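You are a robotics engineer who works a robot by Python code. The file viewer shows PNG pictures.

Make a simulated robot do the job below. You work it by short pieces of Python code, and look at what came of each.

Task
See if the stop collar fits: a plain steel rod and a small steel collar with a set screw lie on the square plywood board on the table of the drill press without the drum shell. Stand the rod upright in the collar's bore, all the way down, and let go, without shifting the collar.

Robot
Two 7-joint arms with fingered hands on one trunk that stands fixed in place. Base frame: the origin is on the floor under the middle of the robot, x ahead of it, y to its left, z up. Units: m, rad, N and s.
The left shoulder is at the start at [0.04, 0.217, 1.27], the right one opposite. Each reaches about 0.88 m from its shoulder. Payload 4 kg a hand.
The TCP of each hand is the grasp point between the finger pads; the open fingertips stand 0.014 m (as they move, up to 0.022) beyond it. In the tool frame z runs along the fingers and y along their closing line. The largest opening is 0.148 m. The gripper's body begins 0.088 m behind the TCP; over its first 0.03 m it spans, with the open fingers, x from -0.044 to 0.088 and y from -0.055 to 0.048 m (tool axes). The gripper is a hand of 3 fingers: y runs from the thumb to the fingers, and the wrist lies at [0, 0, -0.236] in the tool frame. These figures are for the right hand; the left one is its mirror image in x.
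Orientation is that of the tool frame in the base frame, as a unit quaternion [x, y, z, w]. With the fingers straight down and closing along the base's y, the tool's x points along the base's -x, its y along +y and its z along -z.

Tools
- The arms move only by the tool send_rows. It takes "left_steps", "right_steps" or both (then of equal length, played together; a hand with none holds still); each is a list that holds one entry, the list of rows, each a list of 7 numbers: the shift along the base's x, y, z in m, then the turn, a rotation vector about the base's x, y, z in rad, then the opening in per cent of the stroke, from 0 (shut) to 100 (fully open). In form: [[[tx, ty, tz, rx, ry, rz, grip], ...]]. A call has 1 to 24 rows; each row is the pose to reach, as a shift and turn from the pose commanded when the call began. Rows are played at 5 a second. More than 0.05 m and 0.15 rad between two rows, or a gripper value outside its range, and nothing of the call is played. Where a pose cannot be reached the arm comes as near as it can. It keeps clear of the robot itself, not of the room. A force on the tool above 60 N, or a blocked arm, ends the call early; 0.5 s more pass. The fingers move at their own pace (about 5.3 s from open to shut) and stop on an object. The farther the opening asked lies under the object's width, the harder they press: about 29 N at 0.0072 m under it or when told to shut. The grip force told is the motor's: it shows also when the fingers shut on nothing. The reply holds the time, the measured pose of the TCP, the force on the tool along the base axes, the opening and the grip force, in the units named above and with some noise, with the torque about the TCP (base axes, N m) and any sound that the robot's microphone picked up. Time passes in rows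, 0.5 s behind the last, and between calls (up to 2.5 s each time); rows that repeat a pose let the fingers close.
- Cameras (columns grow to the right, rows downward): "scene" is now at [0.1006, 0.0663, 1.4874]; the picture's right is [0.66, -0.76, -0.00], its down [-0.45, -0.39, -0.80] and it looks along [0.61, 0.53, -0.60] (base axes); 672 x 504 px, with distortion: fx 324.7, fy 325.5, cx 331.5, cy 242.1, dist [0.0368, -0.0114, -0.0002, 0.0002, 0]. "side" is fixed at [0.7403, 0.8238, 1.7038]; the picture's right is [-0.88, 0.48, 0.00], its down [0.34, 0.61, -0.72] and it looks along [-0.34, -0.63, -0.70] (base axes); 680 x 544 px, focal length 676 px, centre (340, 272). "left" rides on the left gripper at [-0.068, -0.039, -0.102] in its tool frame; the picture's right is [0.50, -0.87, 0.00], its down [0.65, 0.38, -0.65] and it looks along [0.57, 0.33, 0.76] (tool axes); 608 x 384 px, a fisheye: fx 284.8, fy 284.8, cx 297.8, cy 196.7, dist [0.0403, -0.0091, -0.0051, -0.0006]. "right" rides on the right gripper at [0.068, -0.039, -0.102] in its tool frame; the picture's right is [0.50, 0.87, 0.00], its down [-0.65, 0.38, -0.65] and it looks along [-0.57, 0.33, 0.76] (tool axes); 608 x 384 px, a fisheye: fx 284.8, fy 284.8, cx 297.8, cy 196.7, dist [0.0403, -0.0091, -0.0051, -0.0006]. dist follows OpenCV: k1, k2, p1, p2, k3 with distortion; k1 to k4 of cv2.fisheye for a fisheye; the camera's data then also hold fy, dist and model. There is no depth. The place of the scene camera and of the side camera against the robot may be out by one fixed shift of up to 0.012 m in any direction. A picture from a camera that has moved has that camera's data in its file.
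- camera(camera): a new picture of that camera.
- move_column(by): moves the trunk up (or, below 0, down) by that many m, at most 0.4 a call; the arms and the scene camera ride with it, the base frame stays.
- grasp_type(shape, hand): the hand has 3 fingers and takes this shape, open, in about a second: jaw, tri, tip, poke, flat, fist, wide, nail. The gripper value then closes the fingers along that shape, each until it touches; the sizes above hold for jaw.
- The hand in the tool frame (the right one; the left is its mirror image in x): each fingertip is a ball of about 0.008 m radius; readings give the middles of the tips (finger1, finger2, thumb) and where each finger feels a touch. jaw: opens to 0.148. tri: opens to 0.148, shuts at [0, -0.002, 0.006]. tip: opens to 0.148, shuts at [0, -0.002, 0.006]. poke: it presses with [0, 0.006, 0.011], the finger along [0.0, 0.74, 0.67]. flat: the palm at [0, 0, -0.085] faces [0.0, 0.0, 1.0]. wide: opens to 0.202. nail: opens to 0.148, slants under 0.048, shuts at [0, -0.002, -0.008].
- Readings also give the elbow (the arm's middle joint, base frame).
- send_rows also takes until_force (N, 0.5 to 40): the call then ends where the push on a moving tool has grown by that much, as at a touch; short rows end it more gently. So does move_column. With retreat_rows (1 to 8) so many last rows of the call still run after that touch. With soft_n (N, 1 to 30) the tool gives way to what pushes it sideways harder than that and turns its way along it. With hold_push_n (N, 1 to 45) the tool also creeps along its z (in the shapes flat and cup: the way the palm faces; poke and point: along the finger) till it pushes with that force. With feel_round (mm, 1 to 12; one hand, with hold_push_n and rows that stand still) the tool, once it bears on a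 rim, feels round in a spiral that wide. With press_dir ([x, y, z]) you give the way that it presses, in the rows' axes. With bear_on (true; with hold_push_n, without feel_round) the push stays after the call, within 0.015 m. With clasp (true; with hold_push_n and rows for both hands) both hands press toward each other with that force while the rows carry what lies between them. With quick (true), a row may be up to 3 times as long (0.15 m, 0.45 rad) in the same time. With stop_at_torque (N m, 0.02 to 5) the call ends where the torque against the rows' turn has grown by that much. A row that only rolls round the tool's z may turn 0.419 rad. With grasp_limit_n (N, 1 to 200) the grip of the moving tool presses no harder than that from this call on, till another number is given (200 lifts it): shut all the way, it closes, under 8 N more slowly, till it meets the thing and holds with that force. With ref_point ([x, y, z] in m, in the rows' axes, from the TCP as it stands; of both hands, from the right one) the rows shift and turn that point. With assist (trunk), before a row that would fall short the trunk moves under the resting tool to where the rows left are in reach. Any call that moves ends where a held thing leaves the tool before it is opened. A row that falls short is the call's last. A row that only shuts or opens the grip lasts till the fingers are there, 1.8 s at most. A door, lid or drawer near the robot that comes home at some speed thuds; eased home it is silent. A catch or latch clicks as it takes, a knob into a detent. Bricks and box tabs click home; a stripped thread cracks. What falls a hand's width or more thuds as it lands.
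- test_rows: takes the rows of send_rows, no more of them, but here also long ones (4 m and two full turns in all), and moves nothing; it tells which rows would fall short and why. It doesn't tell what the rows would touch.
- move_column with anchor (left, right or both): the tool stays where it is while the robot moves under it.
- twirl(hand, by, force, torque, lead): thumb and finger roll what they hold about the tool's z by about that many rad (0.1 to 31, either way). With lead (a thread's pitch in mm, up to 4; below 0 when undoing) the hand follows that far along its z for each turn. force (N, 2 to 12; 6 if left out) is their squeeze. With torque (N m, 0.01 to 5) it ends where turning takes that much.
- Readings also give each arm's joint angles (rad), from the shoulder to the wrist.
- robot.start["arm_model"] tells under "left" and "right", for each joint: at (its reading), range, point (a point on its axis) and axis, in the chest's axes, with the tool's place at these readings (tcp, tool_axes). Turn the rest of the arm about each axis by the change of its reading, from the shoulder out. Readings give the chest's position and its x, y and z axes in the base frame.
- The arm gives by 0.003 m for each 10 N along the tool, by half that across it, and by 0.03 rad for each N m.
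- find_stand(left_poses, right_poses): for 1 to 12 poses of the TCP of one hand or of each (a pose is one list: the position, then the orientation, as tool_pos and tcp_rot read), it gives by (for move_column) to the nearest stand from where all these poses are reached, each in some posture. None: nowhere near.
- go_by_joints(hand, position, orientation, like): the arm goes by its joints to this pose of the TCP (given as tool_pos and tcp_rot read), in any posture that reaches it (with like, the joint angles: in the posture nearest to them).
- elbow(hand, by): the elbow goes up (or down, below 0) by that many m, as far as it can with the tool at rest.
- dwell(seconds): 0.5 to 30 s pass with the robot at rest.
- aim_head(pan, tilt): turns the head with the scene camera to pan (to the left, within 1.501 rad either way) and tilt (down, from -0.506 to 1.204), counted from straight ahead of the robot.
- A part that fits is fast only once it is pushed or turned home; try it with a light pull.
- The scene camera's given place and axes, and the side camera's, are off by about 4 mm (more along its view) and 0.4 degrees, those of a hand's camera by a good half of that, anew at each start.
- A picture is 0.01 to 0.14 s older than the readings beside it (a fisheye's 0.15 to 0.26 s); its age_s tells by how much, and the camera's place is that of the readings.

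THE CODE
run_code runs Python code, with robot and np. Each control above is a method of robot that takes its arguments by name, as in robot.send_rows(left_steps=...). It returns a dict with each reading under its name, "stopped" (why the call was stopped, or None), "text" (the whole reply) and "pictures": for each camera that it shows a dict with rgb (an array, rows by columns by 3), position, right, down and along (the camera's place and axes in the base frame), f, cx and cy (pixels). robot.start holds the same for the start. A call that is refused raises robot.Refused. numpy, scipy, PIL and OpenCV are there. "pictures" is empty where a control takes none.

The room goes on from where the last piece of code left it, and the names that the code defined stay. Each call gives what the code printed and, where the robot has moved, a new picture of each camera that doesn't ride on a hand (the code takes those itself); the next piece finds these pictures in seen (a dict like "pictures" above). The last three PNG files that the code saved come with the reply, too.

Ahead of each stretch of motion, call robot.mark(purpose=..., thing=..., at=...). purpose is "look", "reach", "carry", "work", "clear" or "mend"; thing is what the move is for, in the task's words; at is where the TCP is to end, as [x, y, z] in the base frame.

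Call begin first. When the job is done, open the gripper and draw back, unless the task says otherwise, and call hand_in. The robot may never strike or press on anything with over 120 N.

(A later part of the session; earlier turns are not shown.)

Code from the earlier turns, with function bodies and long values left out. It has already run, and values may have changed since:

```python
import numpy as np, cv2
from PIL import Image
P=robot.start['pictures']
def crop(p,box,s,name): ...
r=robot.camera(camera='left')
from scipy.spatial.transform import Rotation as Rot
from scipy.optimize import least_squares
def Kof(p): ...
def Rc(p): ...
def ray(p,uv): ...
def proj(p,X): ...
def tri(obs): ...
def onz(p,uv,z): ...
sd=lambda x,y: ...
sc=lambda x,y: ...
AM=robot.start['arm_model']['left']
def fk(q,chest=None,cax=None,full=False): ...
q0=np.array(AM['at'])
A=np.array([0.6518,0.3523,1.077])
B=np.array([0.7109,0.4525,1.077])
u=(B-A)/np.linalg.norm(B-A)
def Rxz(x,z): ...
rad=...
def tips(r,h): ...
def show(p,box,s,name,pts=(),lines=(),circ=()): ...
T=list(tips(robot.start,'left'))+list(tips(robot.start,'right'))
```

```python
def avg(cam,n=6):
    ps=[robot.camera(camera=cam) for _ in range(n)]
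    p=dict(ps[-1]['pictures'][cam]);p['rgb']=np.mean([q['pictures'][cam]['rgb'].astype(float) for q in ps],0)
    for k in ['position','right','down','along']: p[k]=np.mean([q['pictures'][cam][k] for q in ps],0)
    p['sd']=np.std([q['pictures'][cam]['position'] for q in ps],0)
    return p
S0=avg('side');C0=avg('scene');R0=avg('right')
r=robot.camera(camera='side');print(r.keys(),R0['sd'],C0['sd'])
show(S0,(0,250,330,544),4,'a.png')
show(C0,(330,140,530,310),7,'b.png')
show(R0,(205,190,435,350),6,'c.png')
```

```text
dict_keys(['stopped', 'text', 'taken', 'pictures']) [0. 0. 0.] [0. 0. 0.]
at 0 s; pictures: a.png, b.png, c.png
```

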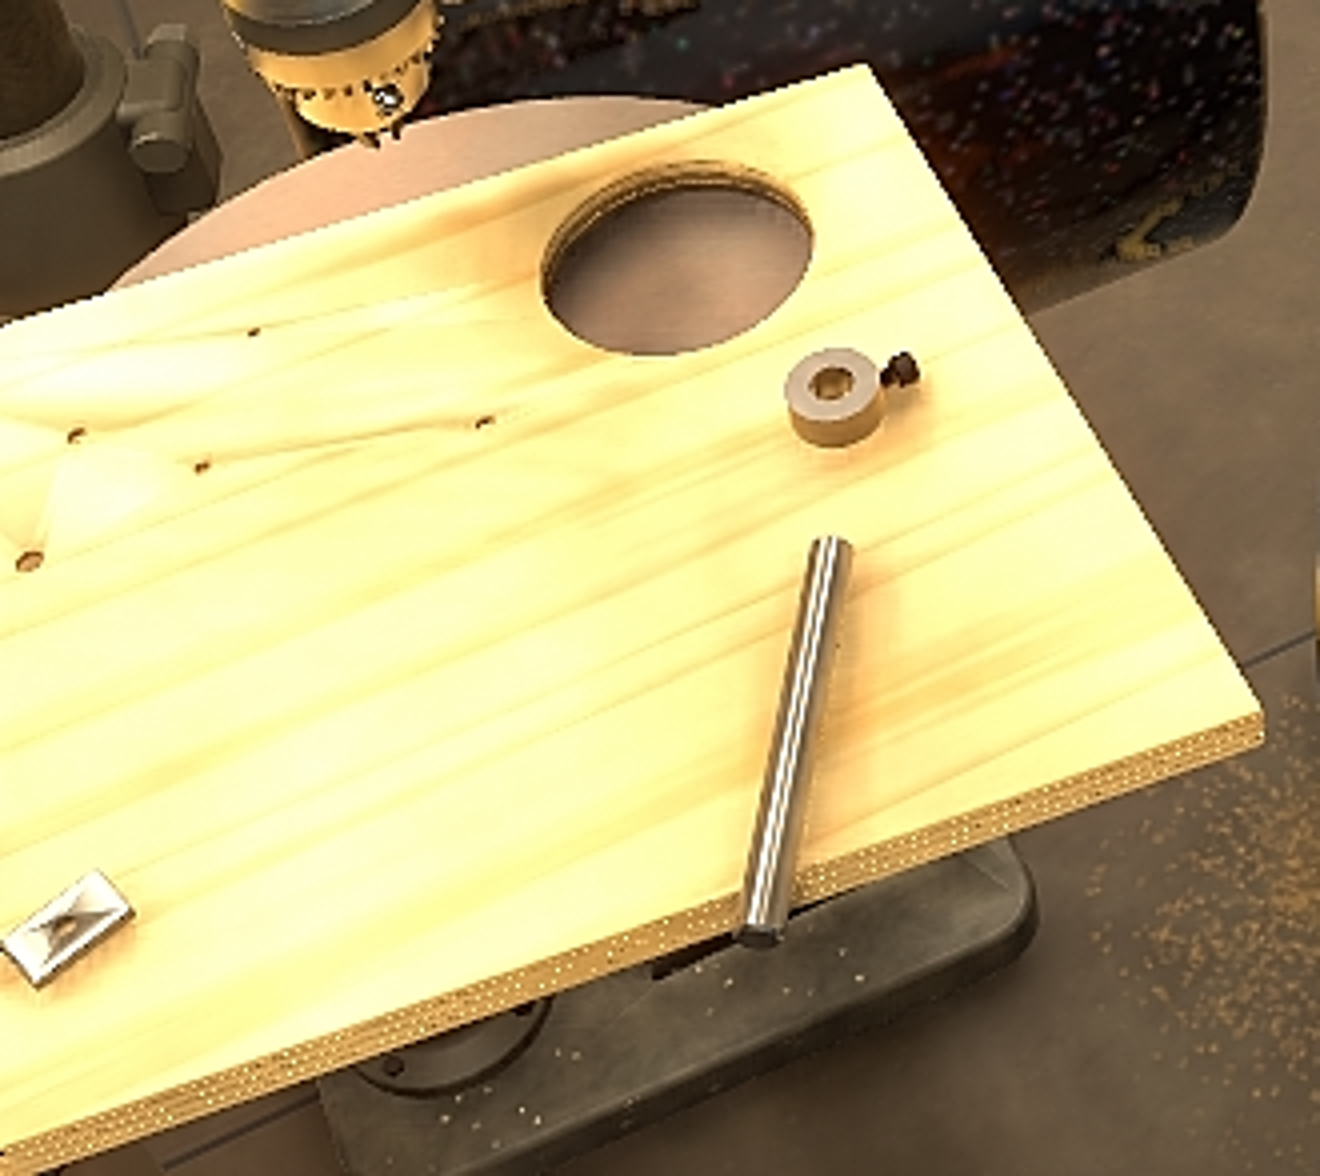

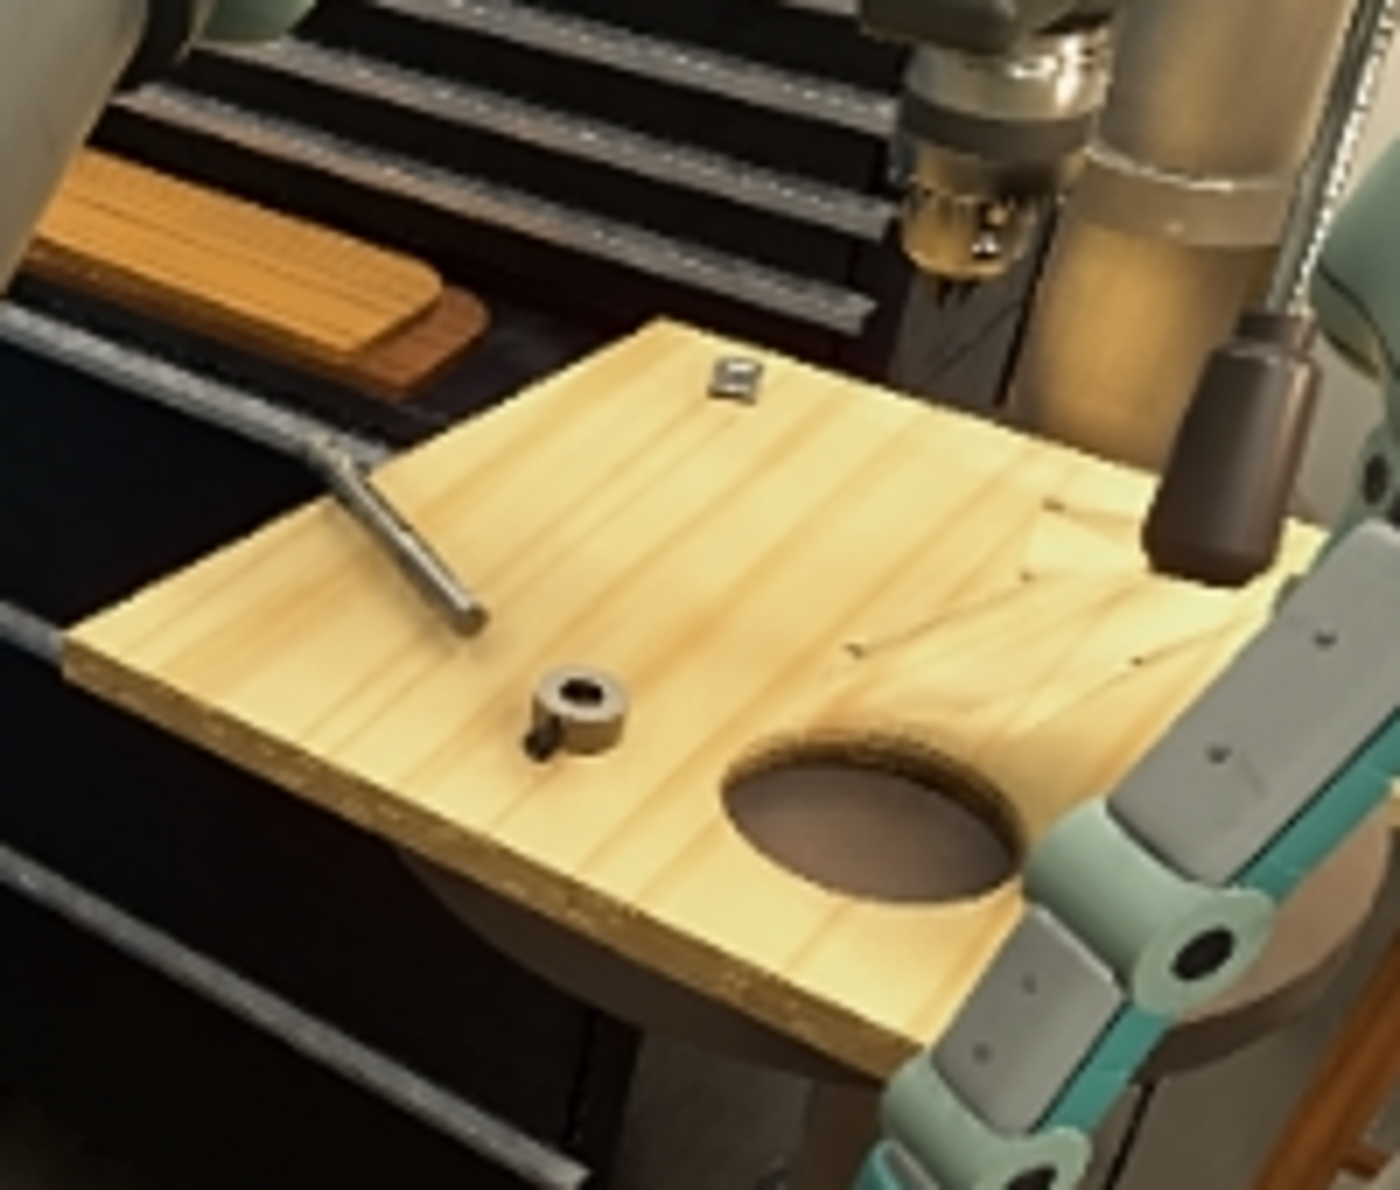

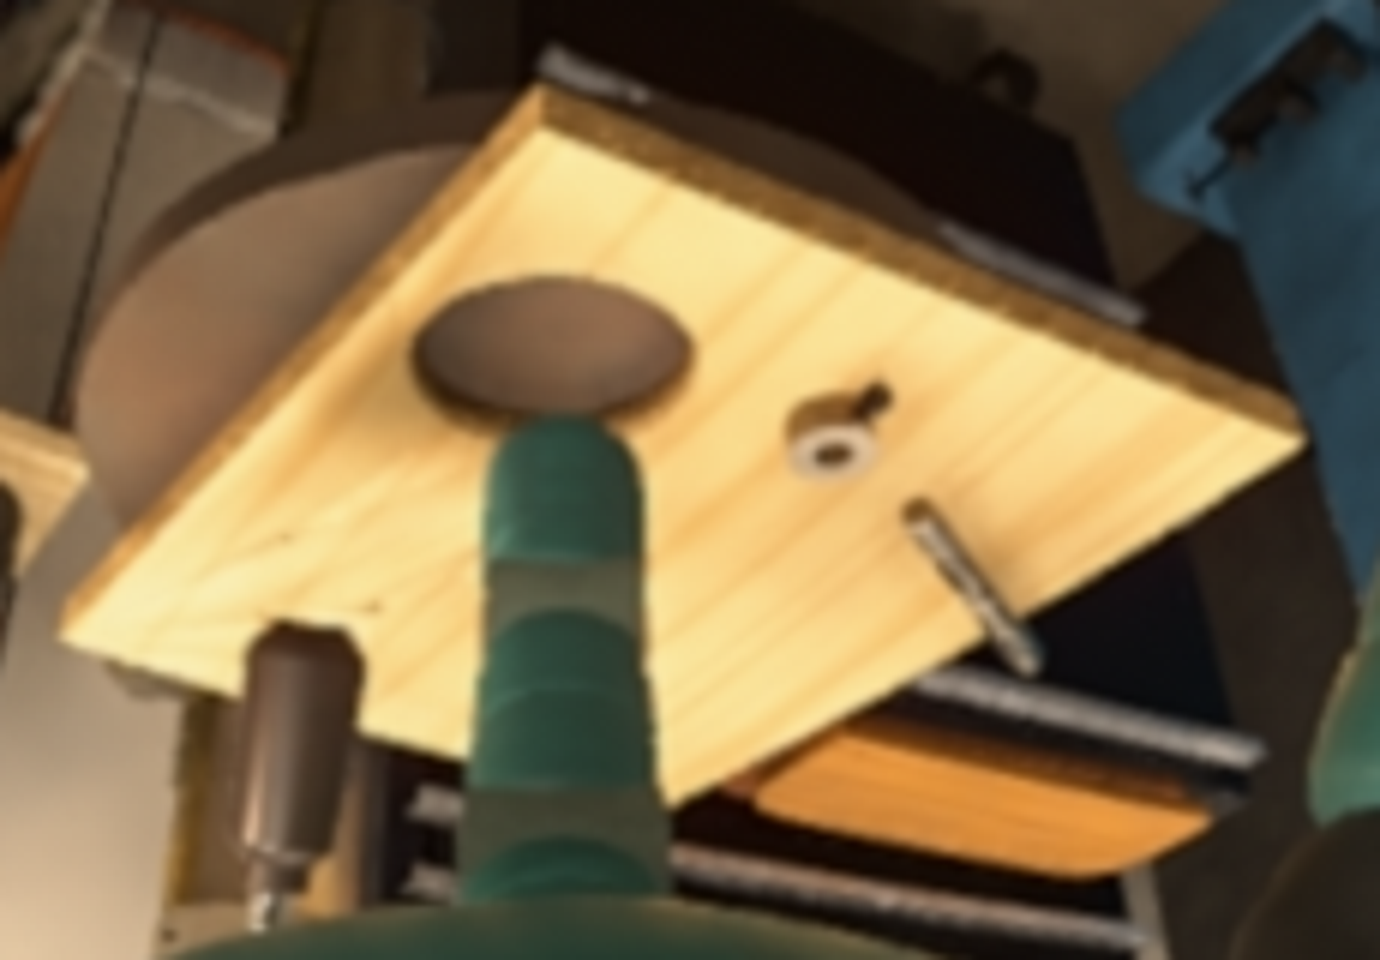

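```python
def px(o,s): return lambda x,y:(o[0]+(x+.5)/s-.5,o[1]+(y+.5)/s-.5)
s4=px((0,250),4);c7=px((330,140),7);r6=px((205,190),6);s3=px((240,20),3);c3=px((140,70),3)
def adj(p,d):
    q=dict(p);M=Rot.from_rotvec(d[3:6]).as_matrix()@Rc(p);q['position']=p['position']+d[:3];q['right'],q['down'],q['along']=M.T;return q
obs={'collar':{'S':s4(831,383),'C':c7(581,692),'R':r6(830,453)},
'c1':{'S':s4(1263,711),'C':c7(62,636),'R':r6(1305,439)},
'c2':{'S':s4(867,63),'R':r6(540,127)},
'h1':{'S':s4(485,423),'C':c7(854,652)},
'h2':{'S':s4(253,332),'C':c7(1137,661),'R':r6(284,538)},
'h3':{'S':s4(202,467),'C':c7(1027,576),'R':r6(375,606)},
'h4':{'S':s4(30,561),'C':c7(1054,506)},
'nut':{'S':s4(67,927),'C':c7(737,378)},
'rin':{'S':s4(832,550),'C':c7(472,620),'R':r6(917,510)},
'rout':{'S':s4(760,936),'C':c7(324,453),'R':r6(1030,665)},
'chuck':{'S':s4(380,140),'C':c7(955,298)},
}
del obs['h4']
known=[('S',T[0],s3(738,615)),('S',T[1],s3(1146,452)),('S',T[2],s3(674,313)),('S',T[4],s3(77,209)),('S',T[3],s3(370,131)),('C',T[1],c3(103,144)),('C',T[3],c3(957,755)),('C',T[5],c3(1553,843))]
cams={'S':S0,'C':C0,'R':R0};names=list(obs)
X0=np.array([tri([(cams[c],uv) for c,uv in obs[n].items()])[0] for n in names])
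def unp(x):
    sh=np.r_[x[18:21],0,0,0]
    return {'S':adj(S0,x[0:6]+sh),'C':adj(C0,x[6:12]+sh),'R':adj(R0,x[12:18])},x[21:].reshape(-1,3)
def res(x):
    cs,X=unp(x);r=[]
    for n,Xi in zip(names,X):
        for c,uv in obs[n].items(): r+=list((proj(cs[c],Xi)[0]-uv)/(1 if n in('rout','chuck','rin','nut') else .4))
    for c,Xi,uv in known: r+=list((proj(cs[c],Xi)[0]-uv)/1.5)
    r+=list(x[0:3]/.003)+list(x[3:6]/.005)+list(x[6:9]/.003)+list(x[9:12]/.005)+list(x[12:15]/.002)+list(x[15:18]/.003)+list(x[18:21]/.006)
    zs=np.array([X[names.index(n)][2] for n in ['c1','c2','h1','h2','h3']]);r+=list((zs-zs.mean())/.0005)
    return np.array(r)
sol=least_squares(res,np.r_[np.zeros(21),X0.ravel()],x_scale=.001);cs,X=unp(sol.x)
print(sol.x[:21].reshape(-1,3),np.round(sol.fun,1))
W=dict(zip(names,X))
for n in names: print(n,W[n])
print(np.linalg.norm(W['rout']-W['rin']))
Sx=sol.x[0:6]+np.r_[sol.x[18:21],0,0,0];Cx=sol.x[6:12]+np.r_[sol.x[18:21],0,0,0]
h2=px((0,0),2)
print('head corners',tri([(cs['S'],h2(190,312)),(cs['C'],h2(1010,192))]),tri([(cs['S'],h2(140,335)),(cs['C'],h2(922,180))]))
print('lug',tri([(cs['S'],h2(275,375)),(cs['C'],h2(925,278))]),'knob',tri([(cs['S'],h2(235,485)),(cs['C'],h2(1005,438))]))
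A=W['rin'].copy();B=W['rout'].copy();B[2]=A[2];u=(B-A)/np.linalg.norm(B-A);print(u)
p0=np.array(robot.start['left_tool_pos']);Rs=Rot.from_quat(robot.start['left_tcp_rot']).as_matrix()
for s in [0.045,0.06]:
  for tilt in [0,8,12,16,20]:
    g=A+u*s+[0,0,0.008];z=np.array([0,0,-1.])+np.tan(np.radians(tilt))*rad
    Rg=Rxz(-u,z);row=list(g-p0)+list(Rot.from_matrix(Rg@Rs.T).as_rotvec())+[30]
    print(s,tilt,np.linalg.norm((g-.236*Rg[:,2]-[.04,.217,1.27])[:2]),robot.test_rows(left_steps=[[row]])['text'])
```

```text
[[-0.0008 -0.0008 -0.0028]
 [ 0.0012 -0.0019 -0.0045]
 [ 0.0005  0.0017  0.002 ]
 [ 0.0036  0.0038  0.0012]
 [ 0.0006  0.0003  0.0007]
 [ 0.0002 -0.0008 -0.0007]
 [-0.0012  0.0034 -0.0035]] [ 0.   0.1  0.6  0.4  0.5  0.3  0.1 -0.3 -0.3 -0.7 -0.2  0.2  0.   0.1
 -0.1 -0.1  0.2  0.1  0.3 -0.1  0.1  0.2  0.4 -0.   0.1 -0.1 -0.   0.1
 -0.3  0.5 -0.3  0.2  0.   0.   0.1 -0.  -0.1 -0.  -0.2  0.3 -0.   0.2
 -0.4 -0.3 -1.4 -0.9 -0.4 -1.2 -0.5 -0.5 -1.1  0.7  0.2 -0.2 -1.2  0.9
  0.8  0.2  0.7 -0.4  0.3 -0.4  0.4 -0.1 -0.3 -0.4  0.3 -0.2 -0.3 -0.3
 -0.9  0.2 -0.4 -0.9  0.2  0.6  0.7  0.7  0.8  0.2  0.3  0.1  0.3  0.1
 -0.3 -0.2 -0.2  0.6 -0.6 -0.6  0.1  0.1  0.2  0.2]
collar [0.6292 0.3089 1.0821]
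c1 [0.5664 0.461  1.0687]
c2 [0.5662 0.1738 1.0691]
h1 [0.7216 0.2627 1.069 ]
h2 [0.7734 0.1938 1.0691]
h3 [0.7982 0.2386 1.0691]
nut [0.8589 0.3729 1.0723]
rin [0.6496 0.3597 1.075 ]
rout [0.7082 0.4615 1.076 ]
chuck [0.7225 0.2628 1.1895]
0.11741287444105535
head corners (array([0.6883, 0.2395, 1.345 ]), [0.01876191414065705, 0.018761914140657254]) (array([0.7091, 0.3048, 1.3586]), [0.0023849717299519787, 0.002384971729951866])
lug (array([0.6549, 0.2656, 1.2946]), [0.0009423212445073971, 0.0009423212445073082]) knob (array([0.6806, 0.1713, 1.1612]), [0.002606127199066436, 0.0026061271990666076])
[0.4987 0.8668 0.    ]
0.045 0 0.6576786096292196 left hand would fall short: row 1 (row 1: joint 6, 7 at its end (1 is at the shoulder); short by 0.161 m and 0.401 rad; no clear posture reaches the last pose from here; it does with the tool turned by [0.07, -0.244, 0.0] rad about the base axes; with assist the robot looks for a place from which the rows are in reach)
left fingertips at the last pose, as now bent (base frame): [[0.67, 0.479, 1.079], [0.599, 0.356, 1.079], [0.741, 0.357, 1.079]]
0.045 8 0.6248784961796842 left hand would fall short: row 1 (row 1: joint 6, 7 at its end (1 is at the shoulder); short by 0.152 m and 0.384 rad; another posture of the arm reaches the last pose; with assist the robot looks for a place from which the rows are in reach)
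left fingertips at the last pose, as now bent (base frame): [[0.67, 0.48, 1.082], [0.6, 0.356, 1.068], [0.741, 0.357, 1.087]]
0.045 12 0.6086766639811843 left hand would fall short: row 1 (row 1: joint 6, 7 at its end (1 is at the shoulder); short by 0.149 m and 0.384 rad; another posture of the arm reaches the last pose; with assist the robot looks for a place from which the rows are in reach)
left fingertips at the last pose, as now bent (base frame): [[0.669, 0.48, 1.084], [0.602, 0.356, 1.063], [0.741, 0.357, 1.091]]
0.045 16 0.592711698246024 left hand would fall short: row 1 (row 1: joint 6, 7 at its end (1 is at the shoulder); short by 0.146 m and 0.384 rad; another posture of the arm reaches the last pose; with assist the robot looks for a place from which the rows are in reach)
left fingertips at the last pose, as now bent (base frame): [[0.669, 0.48, 1.085], [0.604, 0.356, 1.058], [0.741, 0.358, 1.095]]
0.045 20 0.5770608848012483 left hand would fall short: row 1 (row 1: joint 6, 7 at its end (1 is at the shoulder); short by 0.144 m and 0.401 rad; another posture of the arm reaches the last pose; with assist the robot looks for a place from which the rows are in reach)
left fingertips at the last pose, as now bent (base frame): [[0.668, 0.48, 1.086], [0.607, 0.356, 1.053], [0.741, 0.358, 1.1]]
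0.06 0 0.668541851507008 left hand would fall short: row 1 (row 1: joint 6, 7 at its end (1 is at the shoulder); short by 0.165 m and 0.419 rad; no clear posture reaches the last pose from here; it does with the tool turned by [-0.262, -0.454, 0.0] rad about the base axes; with assist the robot looks for a place from which the rows are in reach)
left fingertips at the last pose, as now bent (base frame): [[0.677, 0.492, 1.079], [0.606, 0.369, 1.079], [0.748, 0.37, 1.079]]
0.06 8 0.6357464524549675 left hand would fall short: row 1 (row 1: joint 6, 7 at its end (1 is at the shoulder); short by 0.157 m and 0.384 rad; another posture of the arm reaches the last pose; with assist the robot looks for a place from which the rows are in reach)
left fingertips at the last pose, as now bent (base frame): [[0.677, 0.493, 1.082], [0.608, 0.369, 1.068], [0.749, 0.37, 1.087]]
0.06 12 0.6195471331247847 left hand would fall short: row 1 (row 1: joint 6, 7 at its end (1 is at the shoulder); short by 0.154 m and 0.401 rad; another posture of the arm reaches the last pose; with assist the robot looks for a place from which the rows are in reach)
left fingertips at the last pose, as now bent (base frame): [[0.677, 0.493, 1.084], [0.61, 0.369, 1.063], [0.749, 0.37, 1.091]]
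0.06 16 0.6035847754623681 left hand would fall short: row 1 (row 1: joint 6, 7 at its end (1 is at the shoulder); short by 0.151 m and 0.401 rad; another posture of the arm reaches the last pose; with assist the robot looks for a place from which the rows are in reach)
left fingertips at the last pose, as now bent (base frame): [[0.676, 0.493, 1.085], [0.612, 0.369, 1.058], [0.748, 0.371, 1.095]]
0.06 20 0.5879366562368793 left hand would fall short: row 1 (row 1: joint 6, 7 at its end (1 is at the shoulder); short by 0.149 m and 0.401 rad; another posture of the arm reaches the last pose; with assist the robot looks for a place from which the rows are in reach)
left fingertips at the last pose, as now bent (base frame): [[0.675, 0.493, 1.086], [0.614, 0.369, 1.053], [0.748, 0.371, 1.1]]
at 0 s; pictures: scene, side
```

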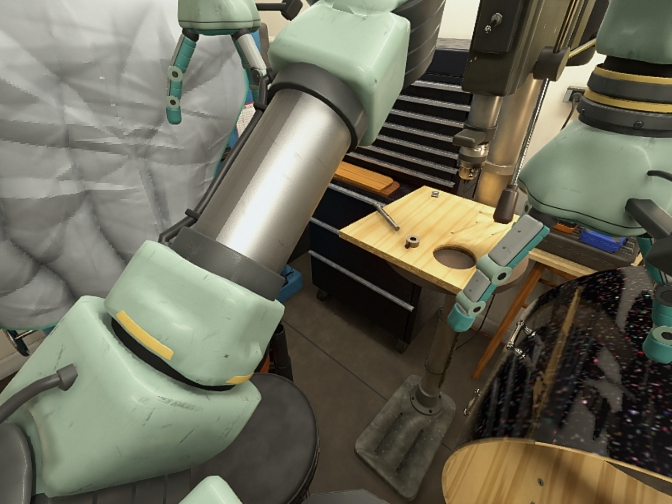

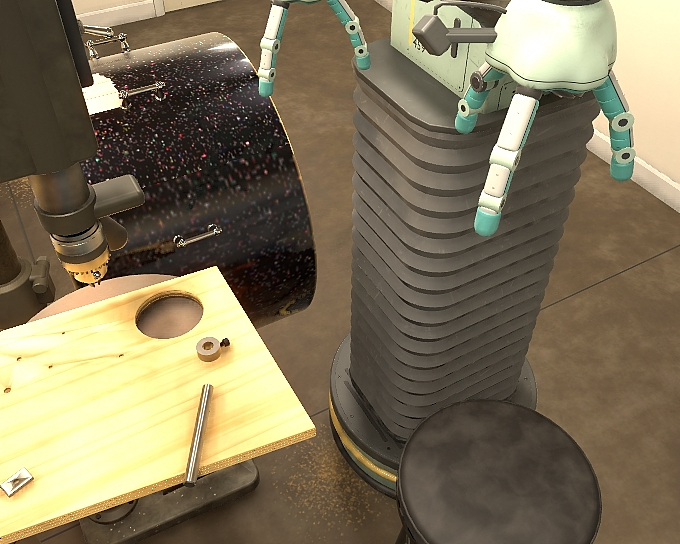

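```python
lo,hi=np.array(AM['range']).T
def ik(p,R,qi,chest=None,w=.002):
    def f(q):
        a,b=fk(q,chest);return np.r_[a-p,.2*Rot.from_matrix(b@R.T).as_rotvec(),w*(q-qi)]
    s=least_squares(f,np.clip(qi,lo+1e-3,hi-1e-3),bounds=(lo,hi));return s.x,np.linalg.norm(s.fun[:6])
def row(p,R,g,pc,Rc_): return [float(a) for a in list(p-pc)+list(Rot.from_matrix(R@Rc_.T).as_rotvec())+[g]]
for s in [0.045,0.055]:
  for tilt in [3,5,7,9,12]:
    g=A+u*s+[0,0,0.008];z=np.array([0,0,-1.])+np.tan(np.radians(tilt))*rad
    Rg=Rxz(u,z)
    print(s,tilt,round(np.linalg.norm((g-.236*Rg[:,2]-[.04,.217,1.27])),4),robot.test_rows(left_steps=[[row(g,Rg,30,p0,Rs)]])['text'].split('\n')[0])
rng=np.random.default_rng(0)
def allik(p,R,n=25):
    out=[]
    for i in range(n):
        q,e=ik(p,R,rng.uniform(lo,hi),w=1e-4)
        if e<1e-3: out.append(np.r_[q,fk(q,full=True)[2][3]])
    out=np.array(out);return out[np.lexsort((out[:,2],np.sign(out[:,5])))] if len(out) else out
g=A+u*.05+[0,0,0.008];Rg=Rxz(u,np.array([0,0,-1.])+np.tan(np.radians(8))*rad)
print(np.round(allik(g,Rg),2))
for az in [-60,-30,0,20]:
    Ri=Rxz([0,0,-1],[np.cos(np.radians(az)),np.sin(np.radians(az)),-.1]);pi_=W['collar']+[0,0,.06]
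    print(az);print(np.round(allik(pi_,Ri,20),2))
```

```text
0.045 3 0.6472 every row is in reach
0.045 5 0.639 every row is in reach
0.045 7 0.6307 every row is in reach
0.045 9 0.6225 every row is in reach
0.045 12 0.6103 every row is in reach
0.055 3 0.6544 left hand would fall short: row 1 (row 1: the arm is stretched; short by 0.011 m and 0.052 rad; no clear posture reaches the last pose from here; it does with the tool turned by [0.07, -0.244, 0.0] rad about the base axes; with assist the robot looks for a place from which the rows are in reach)
0.055 5 0.6462 every row is in reach
0.055 7 0.6379 every row is in reach
0.055 9 0.6297 every row is in reach
0.055 12 0.6175 every row is in reach
[[ 1.37  0.37 -0.26  0.63  1.21 -2.33  0.18  0.38  0.34  1.23]
 [ 1.37  0.35 -0.19  0.63  1.14 -2.35  0.16  0.38  0.34  1.23]
 [ 1.36  0.31 -0.05  0.63  1.   -2.36  0.12  0.39  0.33  1.23]
 [ 1.39  0.18  0.41  0.63  0.47 -2.32 -0.08  0.4   0.3   1.23]
 [ 1.6   0.02  1.41  0.63 -0.8  -1.9  -0.55  0.4   0.25  1.29]
 [ 1.76  0.04  2.01  0.63 -1.52 -1.61 -0.65  0.4   0.26  1.33]
 [ 1.88  0.14  2.57  0.63 -2.19 -1.41 -0.58  0.39  0.28  1.36]
 [ 1.88  0.44 -2.57  0.63 -1.15  1.46  2.16  0.37  0.36  1.35]
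 [ 1.48  0.51 -0.94  0.63 -2.86  2.1   1.92  0.37  0.37  1.26]
 [ 1.39  0.42 -0.46  0.63  2.86  2.28  1.69  0.38  0.35  1.24]
 [ 1.4   0.15  0.53  0.63  1.79  2.29  1.33  0.4   0.29  1.24]
 [ 1.64  0.01  1.56  0.63  1.01  1.82  1.41  0.4   0.25  1.3 ]
 [ 1.8   0.06  2.13  0.63  0.56  1.55  1.58  0.4   0.26  1.34]
 [ 1.88  0.14  2.57  0.63  0.14  1.41  1.75  0.39  0.28  1.36]]
-60
[[ 1.66  1.02 -2.12  1.2  -2.42 -1.11 -0.15  0.25  0.51  1.27]
 [ 1.58  1.04 -1.98  1.2  -2.54 -1.08 -0.09  0.25  0.52  1.26]
 [ 0.93  0.96 -0.77  1.2   2.86 -1.16  0.49  0.23  0.5   1.15]
 [ 0.92  0.96 -0.76  1.2   2.85 -1.17  0.5   0.23  0.5   1.15]
 [ 0.74  0.65 -0.03  1.2   2.36 -1.6   0.93  0.26  0.44  1.08]
 [ 1.67  1.01 -2.14  1.2   0.14  1.11  2.38  0.25  0.51  1.27]
 [ 0.98  0.99 -0.88  1.2  -0.81  1.13  2.96  0.23  0.51  1.16]
 [ 0.78  0.45  0.32  1.2  -2.22  1.95  3.    0.29  0.39  1.06]
 [ 0.88  0.27  0.65  1.2  -2.81  2.37  2.7   0.32  0.33  1.07]
 [ 1.71  0.15  2.22  1.2   0.95  2.86  1.14  0.4   0.3   1.3 ]
 [ 1.85  0.31  2.57  1.2   1.02  2.29  1.46  0.38  0.34  1.34]]
-30
[[ 1.75  1.18 -2.16  1.8  -1.25 -0.4  -1.7   0.2   0.55  1.28]
 [ 0.99  1.21 -1.16  1.8   0.14 -0.05  2.8   0.18  0.55  1.2 ]
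 [ 0.76  1.15 -0.83  1.8   1.29 -0.17  1.64  0.17  0.54  1.16]
 [ 0.6   1.06 -0.57  1.8   1.43 -0.33  1.5   0.17  0.53  1.13]
 [-0.97  2.57 -0.11  1.8  -0.76 -1.36 -1.03  0.31  0.42  1.42]
 [ 0.43  0.61  0.07  1.8   1.52 -1.    1.39  0.19  0.43  1.01]
 [ 0.49  0.37  0.32  1.8   1.53 -1.36  1.37  0.22  0.36  0.99]
 [ 0.63  0.09  0.62  1.8   1.53 -1.81  1.35  0.27  0.27  0.99]
 [ 0.9  -0.16  1.04  1.8   1.52 -2.34  1.32  0.34  0.19  1.06]
 [ 1.81 -0.09  2.25  1.8   0.39 -2.46  0.16  0.4   0.21  1.34]
 [ 2.    0.12  2.55  1.8  -0.13 -2.07 -0.37  0.38  0.28  1.4 ]
 [ 1.69  1.19 -2.08  1.8   1.7   0.36  1.23  0.2   0.55  1.28]
 [ 1.33  1.23 -1.61  1.8   1.84  0.17  1.08  0.19  0.55  1.23]
 [ 0.98  1.2  -1.14  1.8  -2.86  0.05 -0.53  0.18  0.55  1.19]
 [ 0.55  1.02 -0.47  1.8  -1.89  0.4  -1.88  0.17  0.52  1.11]
 [ 0.44  0.56  0.12  1.8  -2.2   1.08 -2.34  0.2   0.42  1.01]
 [-0.98  2.33  0.15  1.8   1.62  1.02  1.32  0.27  0.48  1.39]
 [-1.14  2.08  0.57  1.8   1.65  0.63  1.29  0.22  0.53  1.33]
 [ 1.48 -0.25  1.79  1.8   1.76  2.86  1.54  0.4   0.16  1.23]]
0
[[ 1.98  0.87 -2.55  2.09  0.07 -1.38 -2.03  0.28  0.49  1.35]
 [ 1.82  0.98 -2.29  2.09  0.07 -1.31 -2.25  0.26  0.51  1.31]
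 [ 1.27  1.09 -1.56  2.09  0.11 -1.19 -2.7   0.23  0.53  1.21]
 [ 0.4   0.31  0.05  2.09  0.56 -1.2   2.03  0.2   0.33  0.96]
 [ 0.41  0.25  0.11  2.09  0.58 -1.22  1.95  0.21  0.31  0.96]
 [-1.    2.57  0.19  2.09  0.14 -1.54 -1.56  0.32  0.41  1.41]
 [-1.04  2.45  0.32  2.09  0.11 -1.48 -1.73  0.3   0.44  1.39]
 [ 0.51 -0.11  0.44  2.09  0.71 -1.39  1.49  0.24  0.19  0.97]
 [ 0.51 -0.12  0.45  2.09  0.72 -1.4   1.48  0.24  0.18  0.97]
 [ 0.53 -0.16  0.49  2.09  0.73 -1.42  1.43  0.25  0.17  0.97]
 [ 1.1   1.08 -1.33  2.09  2.63  1.16 -0.33  0.22  0.53  1.19]
 [ 0.9   1.04 -1.07  2.09  2.68  1.14 -0.47  0.21  0.52  1.15]
 [ 0.51  0.78 -0.44  2.09  2.86  1.1  -1.    0.19  0.47  1.05]]
20
[[ 1.63  0.82 -2.03  2.08  0.57 -1.94 -2.12  0.31  0.47  1.27]
 [ 1.36  0.87 -1.66  2.08  0.47 -1.91 -2.37  0.29  0.48  1.21]
 [ 1.28  0.87 -1.55  2.08  0.44 -1.9  -2.45  0.29  0.48  1.2 ]
 [ 0.47 -0.17  0.19  2.08  0.01 -1.2   1.85  0.23  0.16  0.96]
 [ 0.53 -0.37  0.39  2.08  0.07 -1.11  1.52  0.24  0.1   0.99]
 [ 1.6   0.83 -1.98  2.08  2.44  1.94 -0.28  0.31  0.47  1.27]
 [ 0.96  0.82 -1.11  2.08  2.32  1.81 -0.75  0.27  0.47  1.13]
 [ 0.62  0.59 -0.59  2.08  2.3   1.64 -1.1   0.24  0.41  1.03]
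 [ 0.53  0.44 -0.38  2.08  2.32  1.54 -1.27  0.23  0.36  1.  ]]
at 0 s; pictures: scene, side
```

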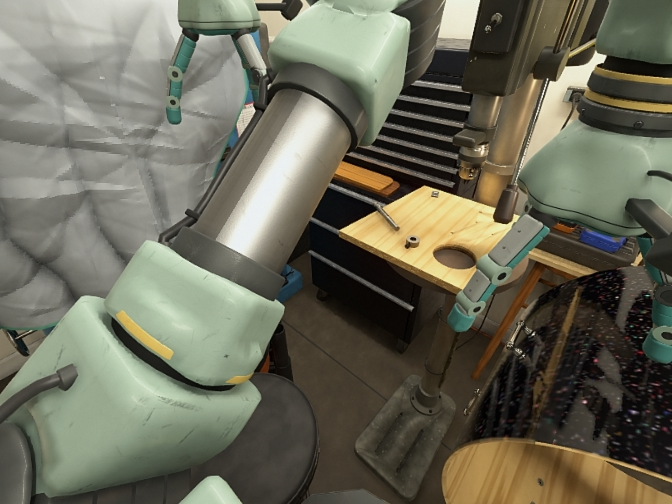

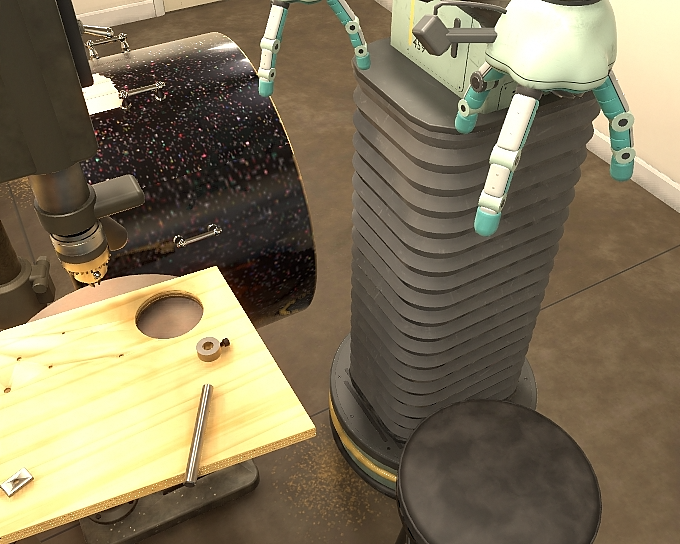

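```python
for z in [1.33,1.35,1.36,1.37,1.38]:
    print(z,onz(cs['C'],h2(922,180),z),onz(cs['C'],h2(1010,192),z),onz(cs['S'],h2(190,312),z))
n=np.array([u[1],-u[0],0.]);Z=np.array([0,0,1.])
Rg=Rxz(u,-Z+.095*u+.055*n)
zb=1.069
G=A+.045*u+.0047*n;G[2]=zb
pre=G+Z*.046-rad*.006
def prof(N,a=.25):
    t=np.arange(1,N+1)/N;v=1/(1-a)
    return np.where(t<a,v*t*t/(2*a),np.where(t>1-a,1-v*(1-t)**2/(2*a),v*(t-a/2)))
def bez(pts,s):
    pts=[np.array(p,float) for p in pts]
    while len(pts)>1: pts=[a*(1-s)+b*s for a,b in zip(pts,pts[1:])]
    return pts[0]
def slerp(Ra,Rb,s): return Rot.from_rotvec(Rot.from_matrix(Rb@Ra.T).as_rotvec()*s).as_matrix()@Ra
ctrl=[p0,np.array([.60,.44,1.25]),pre]
rows1=[row(bez(ctrl,s),slerp(Rs,Rg,s),max(29,100-71*(i+1)/19),p0,Rs) for i,s in enumerate(prof(22))]
d=np.diff(np.vstack([np.zeros(7),rows1]),axis=0);print(np.linalg.norm(d[:,:3],axis=1).max(),np.linalg.norm(d[:,3:6],axis=1).max())
print(robot.test_rows(left_steps=[rows1])['text'])
q=q0.copy()
for s in prof(22)[1::2]:
    q,e=ik(bez(ctrl,s),slerp(Rs,Rg,s),q);pts=fk(q,full=True)[2];print(np.round(q,2),round(e,4),pts[3],pts[5])
```

```text
1.33 [0.8344 0.3547 1.33  ] [0.8343 0.2668 1.33  ] [0.6824 0.2492 1.33  ]
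1.35 [0.7401 0.3184 1.35  ] [0.7401 0.2417 1.35  ] [0.6855 0.2806 1.35  ]
1.36 [0.693  0.3002 1.36  ] [0.693  0.2292 1.36  ] [0.687  0.2963 1.36  ]
1.37 [0.6459 0.282  1.37  ] [0.6459 0.2167 1.37  ] [0.6885 0.312  1.37  ]
1.38 [0.5988 0.2638 1.38  ] [0.5987 0.2041 1.38  ] [0.69   0.3277 1.38  ]
0.028035013047362528 0.12679052895015294
every row is in reach
left fingertips at the last pose, as now bent (base frame): [[0.669, 0.312, 1.107], [0.739, 0.435, 1.12], [0.598, 0.435, 1.107]]
[ 2.14 -0.02  1.26  1.33  0.01  2.57  2.11] 0.0 [0.3436 0.2397 1.4742] [0.3847 0.4884 1.5946]
[ 2.09 -0.03  1.29  1.3   0.09  2.55  2.07] 0.0 [0.3526 0.2341 1.4605] [0.4131 0.4797 1.5794]
[ 2.03 -0.05  1.32  1.23  0.21  2.51  1.99] 0.0 [0.3651 0.2277 1.4387] [0.4563 0.4654 1.5538]
[ 1.96 -0.06  1.34  1.15  0.35  2.45  1.92] 0.0 [0.3761 0.2243 1.4157] [0.4993 0.4501 1.5248]
[ 1.9  -0.06  1.37  1.05  0.49  2.37  1.84] 0.0 [0.3845 0.2242 1.3946] [0.537  0.4356 1.4951]
[ 1.85 -0.05  1.39  0.95  0.62  2.29  1.77] 0.0 [0.3906 0.2268 1.3756] [0.5696 0.422  1.4647]
[ 1.8  -0.04  1.42  0.85  0.73  2.19  1.69] 0.0 [0.3952 0.2318 1.3583] [0.5972 0.4094 1.4337]
[ 1.76 -0.02  1.46  0.74  0.82  2.09  1.59] 0.0 [0.3984 0.239  1.3419] [0.6202 0.398  1.402 ]
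[1.72 0.   1.5  0.64 0.88 2.   1.5 ] 0.0 [0.4005 0.2473 1.3271] [0.637  0.3887 1.3731]
[1.7  0.02 1.52 0.58 0.92 1.95 1.44] 0.0 [0.4012 0.2531 1.3179] [0.6456 0.3835 1.3553]
[1.69 0.02 1.53 0.56 0.93 1.93 1.42] 0.0 [0.4014 0.2553 1.3148] [0.6481 0.3818 1.3493]
at 0 s; pictures: scene, side
```

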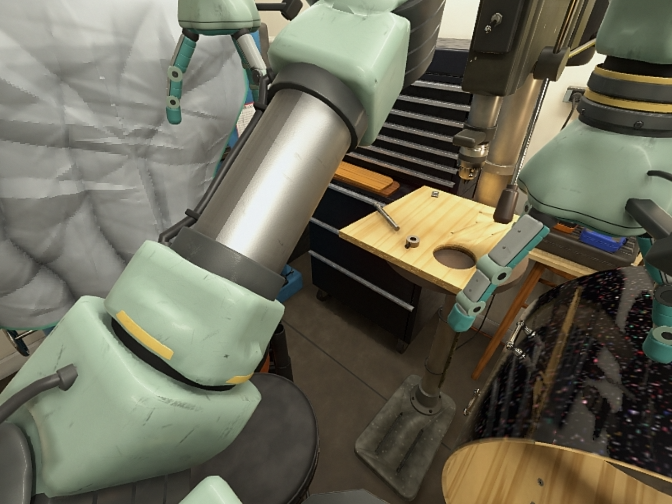

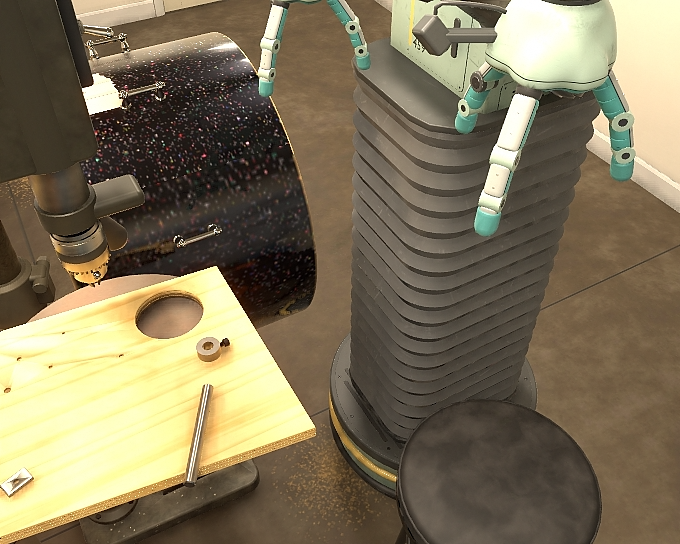

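```python
robot.mark(purpose='reach',thing='steel rod',at=[float(a) for a in G+Z*.004])
r=robot.grasp_type(shape='nail',hand='left')
r1=robot.send_rows(left_steps=[rows1]);print(r1['text'])
pc,Rcm=pre.copy(),Rg.copy()
L1=avg('left');S1=avg('side');C1=avg('scene')
show(L1,(0,0,608,384),2,'a.png',pts=[W[k] for k in W],circ=[(t,.008) for t in tips(r1,'left')])
show(adj(S1,Sx),(100,280,320,500),5,'b.png',circ=[(t,.008) for t in tips(r1,'left')])
```

```text
time_s: 6.5
left_tool_pos: [0.6688, 0.3934, 1.1166]
left_tcp_rot: [0.863, 0.503, 0.054, 0.0]
left_contact_force: [0.2, 0.5, 0.2]
left_moment: [0.01, -0.01, 0.0]
left_finger_gap: 0.0412
left_gripper_force: 0.1
left_shape: nail
left_fingertips: [[-0.0258, 0.0149, -0.0078], [0.0261, 0.0149, -0.0084], [-0.0004, -0.03, -0.0085]]
left_joint angles: [1.702, -0.03, 1.534, 0.679, 0.911, 1.932, 1.344]
left_elbow: [0.4013, 0.2353, 1.3187]
right_tool_pos: [0.3769, 0.0696, 1.274]
right_tcp_rot: [0.0, 1.0, 0.0, -0.001]
right_contact_force: [-0.4, -0.3, 0.2]
right_moment: [-0.01, -0.02, -0.01]
right_finger_gap: 0.1478
right_gripper_force: 0.0
right_shape: jaw
right_fingertips: [[0.0708, 0.0416, 0.0063], [-0.0701, 0.041, 0.006], [-0.0002, -0.0825, 0.0058]]
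right_joint angles: [2.016, 0.033, -1.314, 1.58, -1.941, 2.281, 2.403]
right_elbow: [0.3671, -0.2012, 1.4355]
left joints allow a turn about the tool's z of: [4.712, -1.745]
trunk travel left (down, up): [-0.44, 0.066]
chest position: [0.0067, 0.0008, 1.2683]
chest axes: [[1.0, 0.0, -0.0051], [0.0, 1.0, -0.0009], [0.0051, 0.0009, 1.0]]
head pan, tilt: [0.716, 0.634]
at 7 s; pictures: scene, side, a.png, b.png
```

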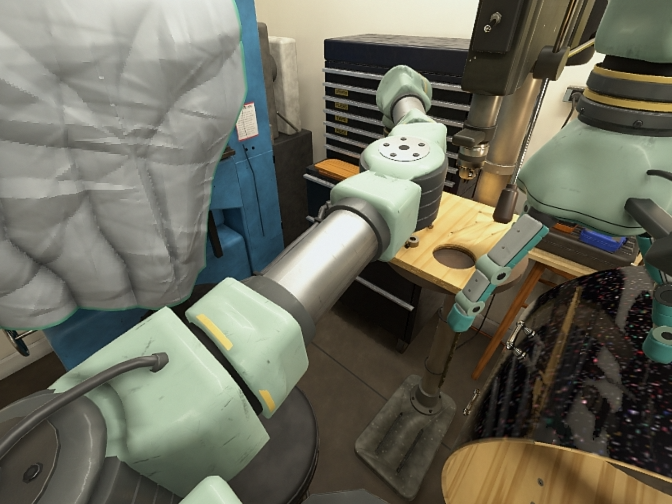

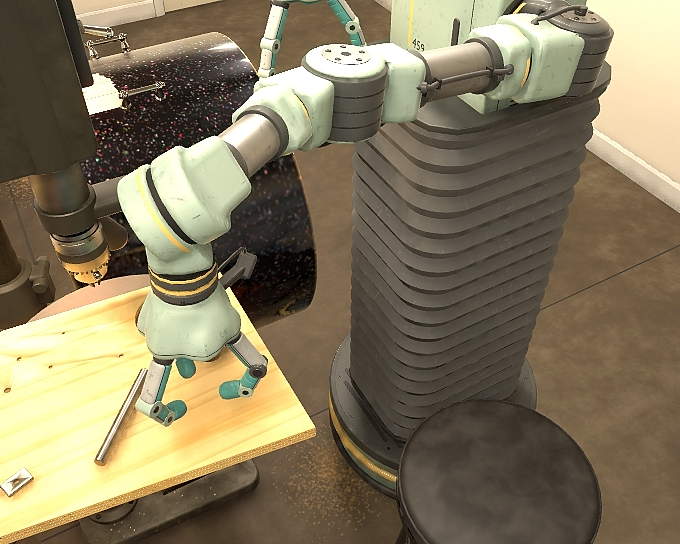

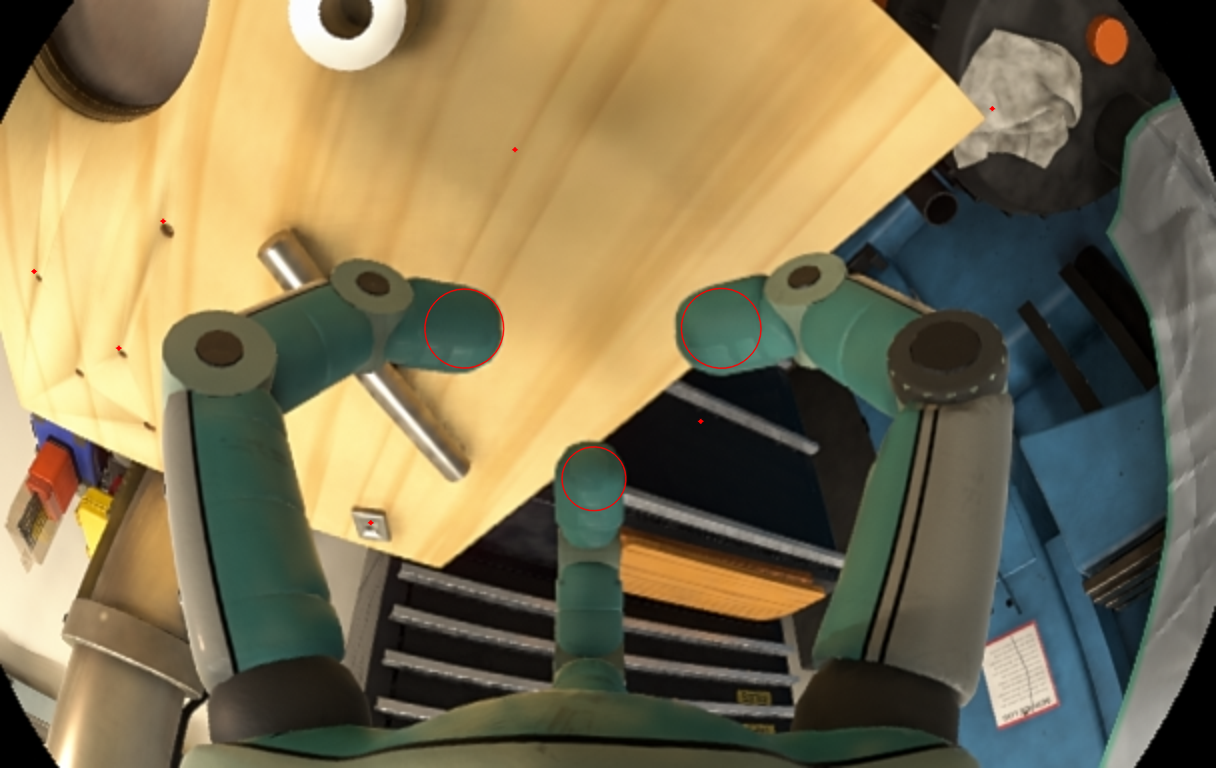

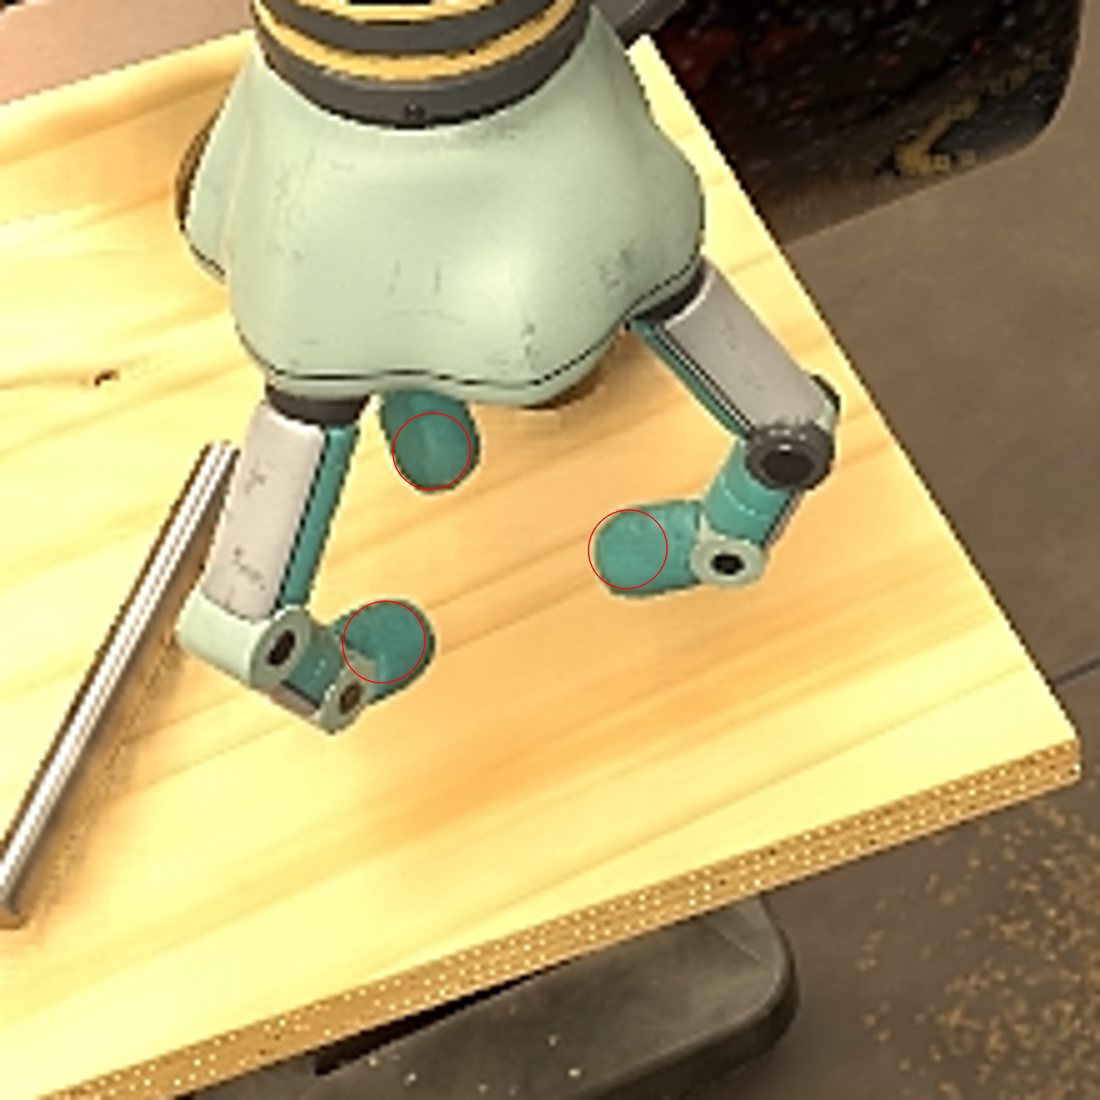

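```python
S2=avg('side');L2=avg('left')
a=show(S1,(70,340,200,490),4,None);b=show(seen['side'],(70,340,200,490),4,None);c=show(S2,(70,340,200,490),4,None)
Image.fromarray(np.hstack([a,b,c])).save('a.png')
show(L2,(60,90,260,290),6,'b.png')
show(L2,(120,0,240,60),10,'c.png')
print(np.abs(L2['rgb']-L1['rgb'])[100:250,120:240].mean(),L2['position']-L1['position'])
Sa=adj(S2,Sx)
print(onz(Sa,(143,372),1.075),onz(Sa,(100,462),1.075))
```

```text
1.0726327160493827 [0. 0. 0.]
[0.7065 0.304  1.075 ] [0.7797 0.394  1.075 ]
at 7 s; pictures: a.png, b.png, c.png
```

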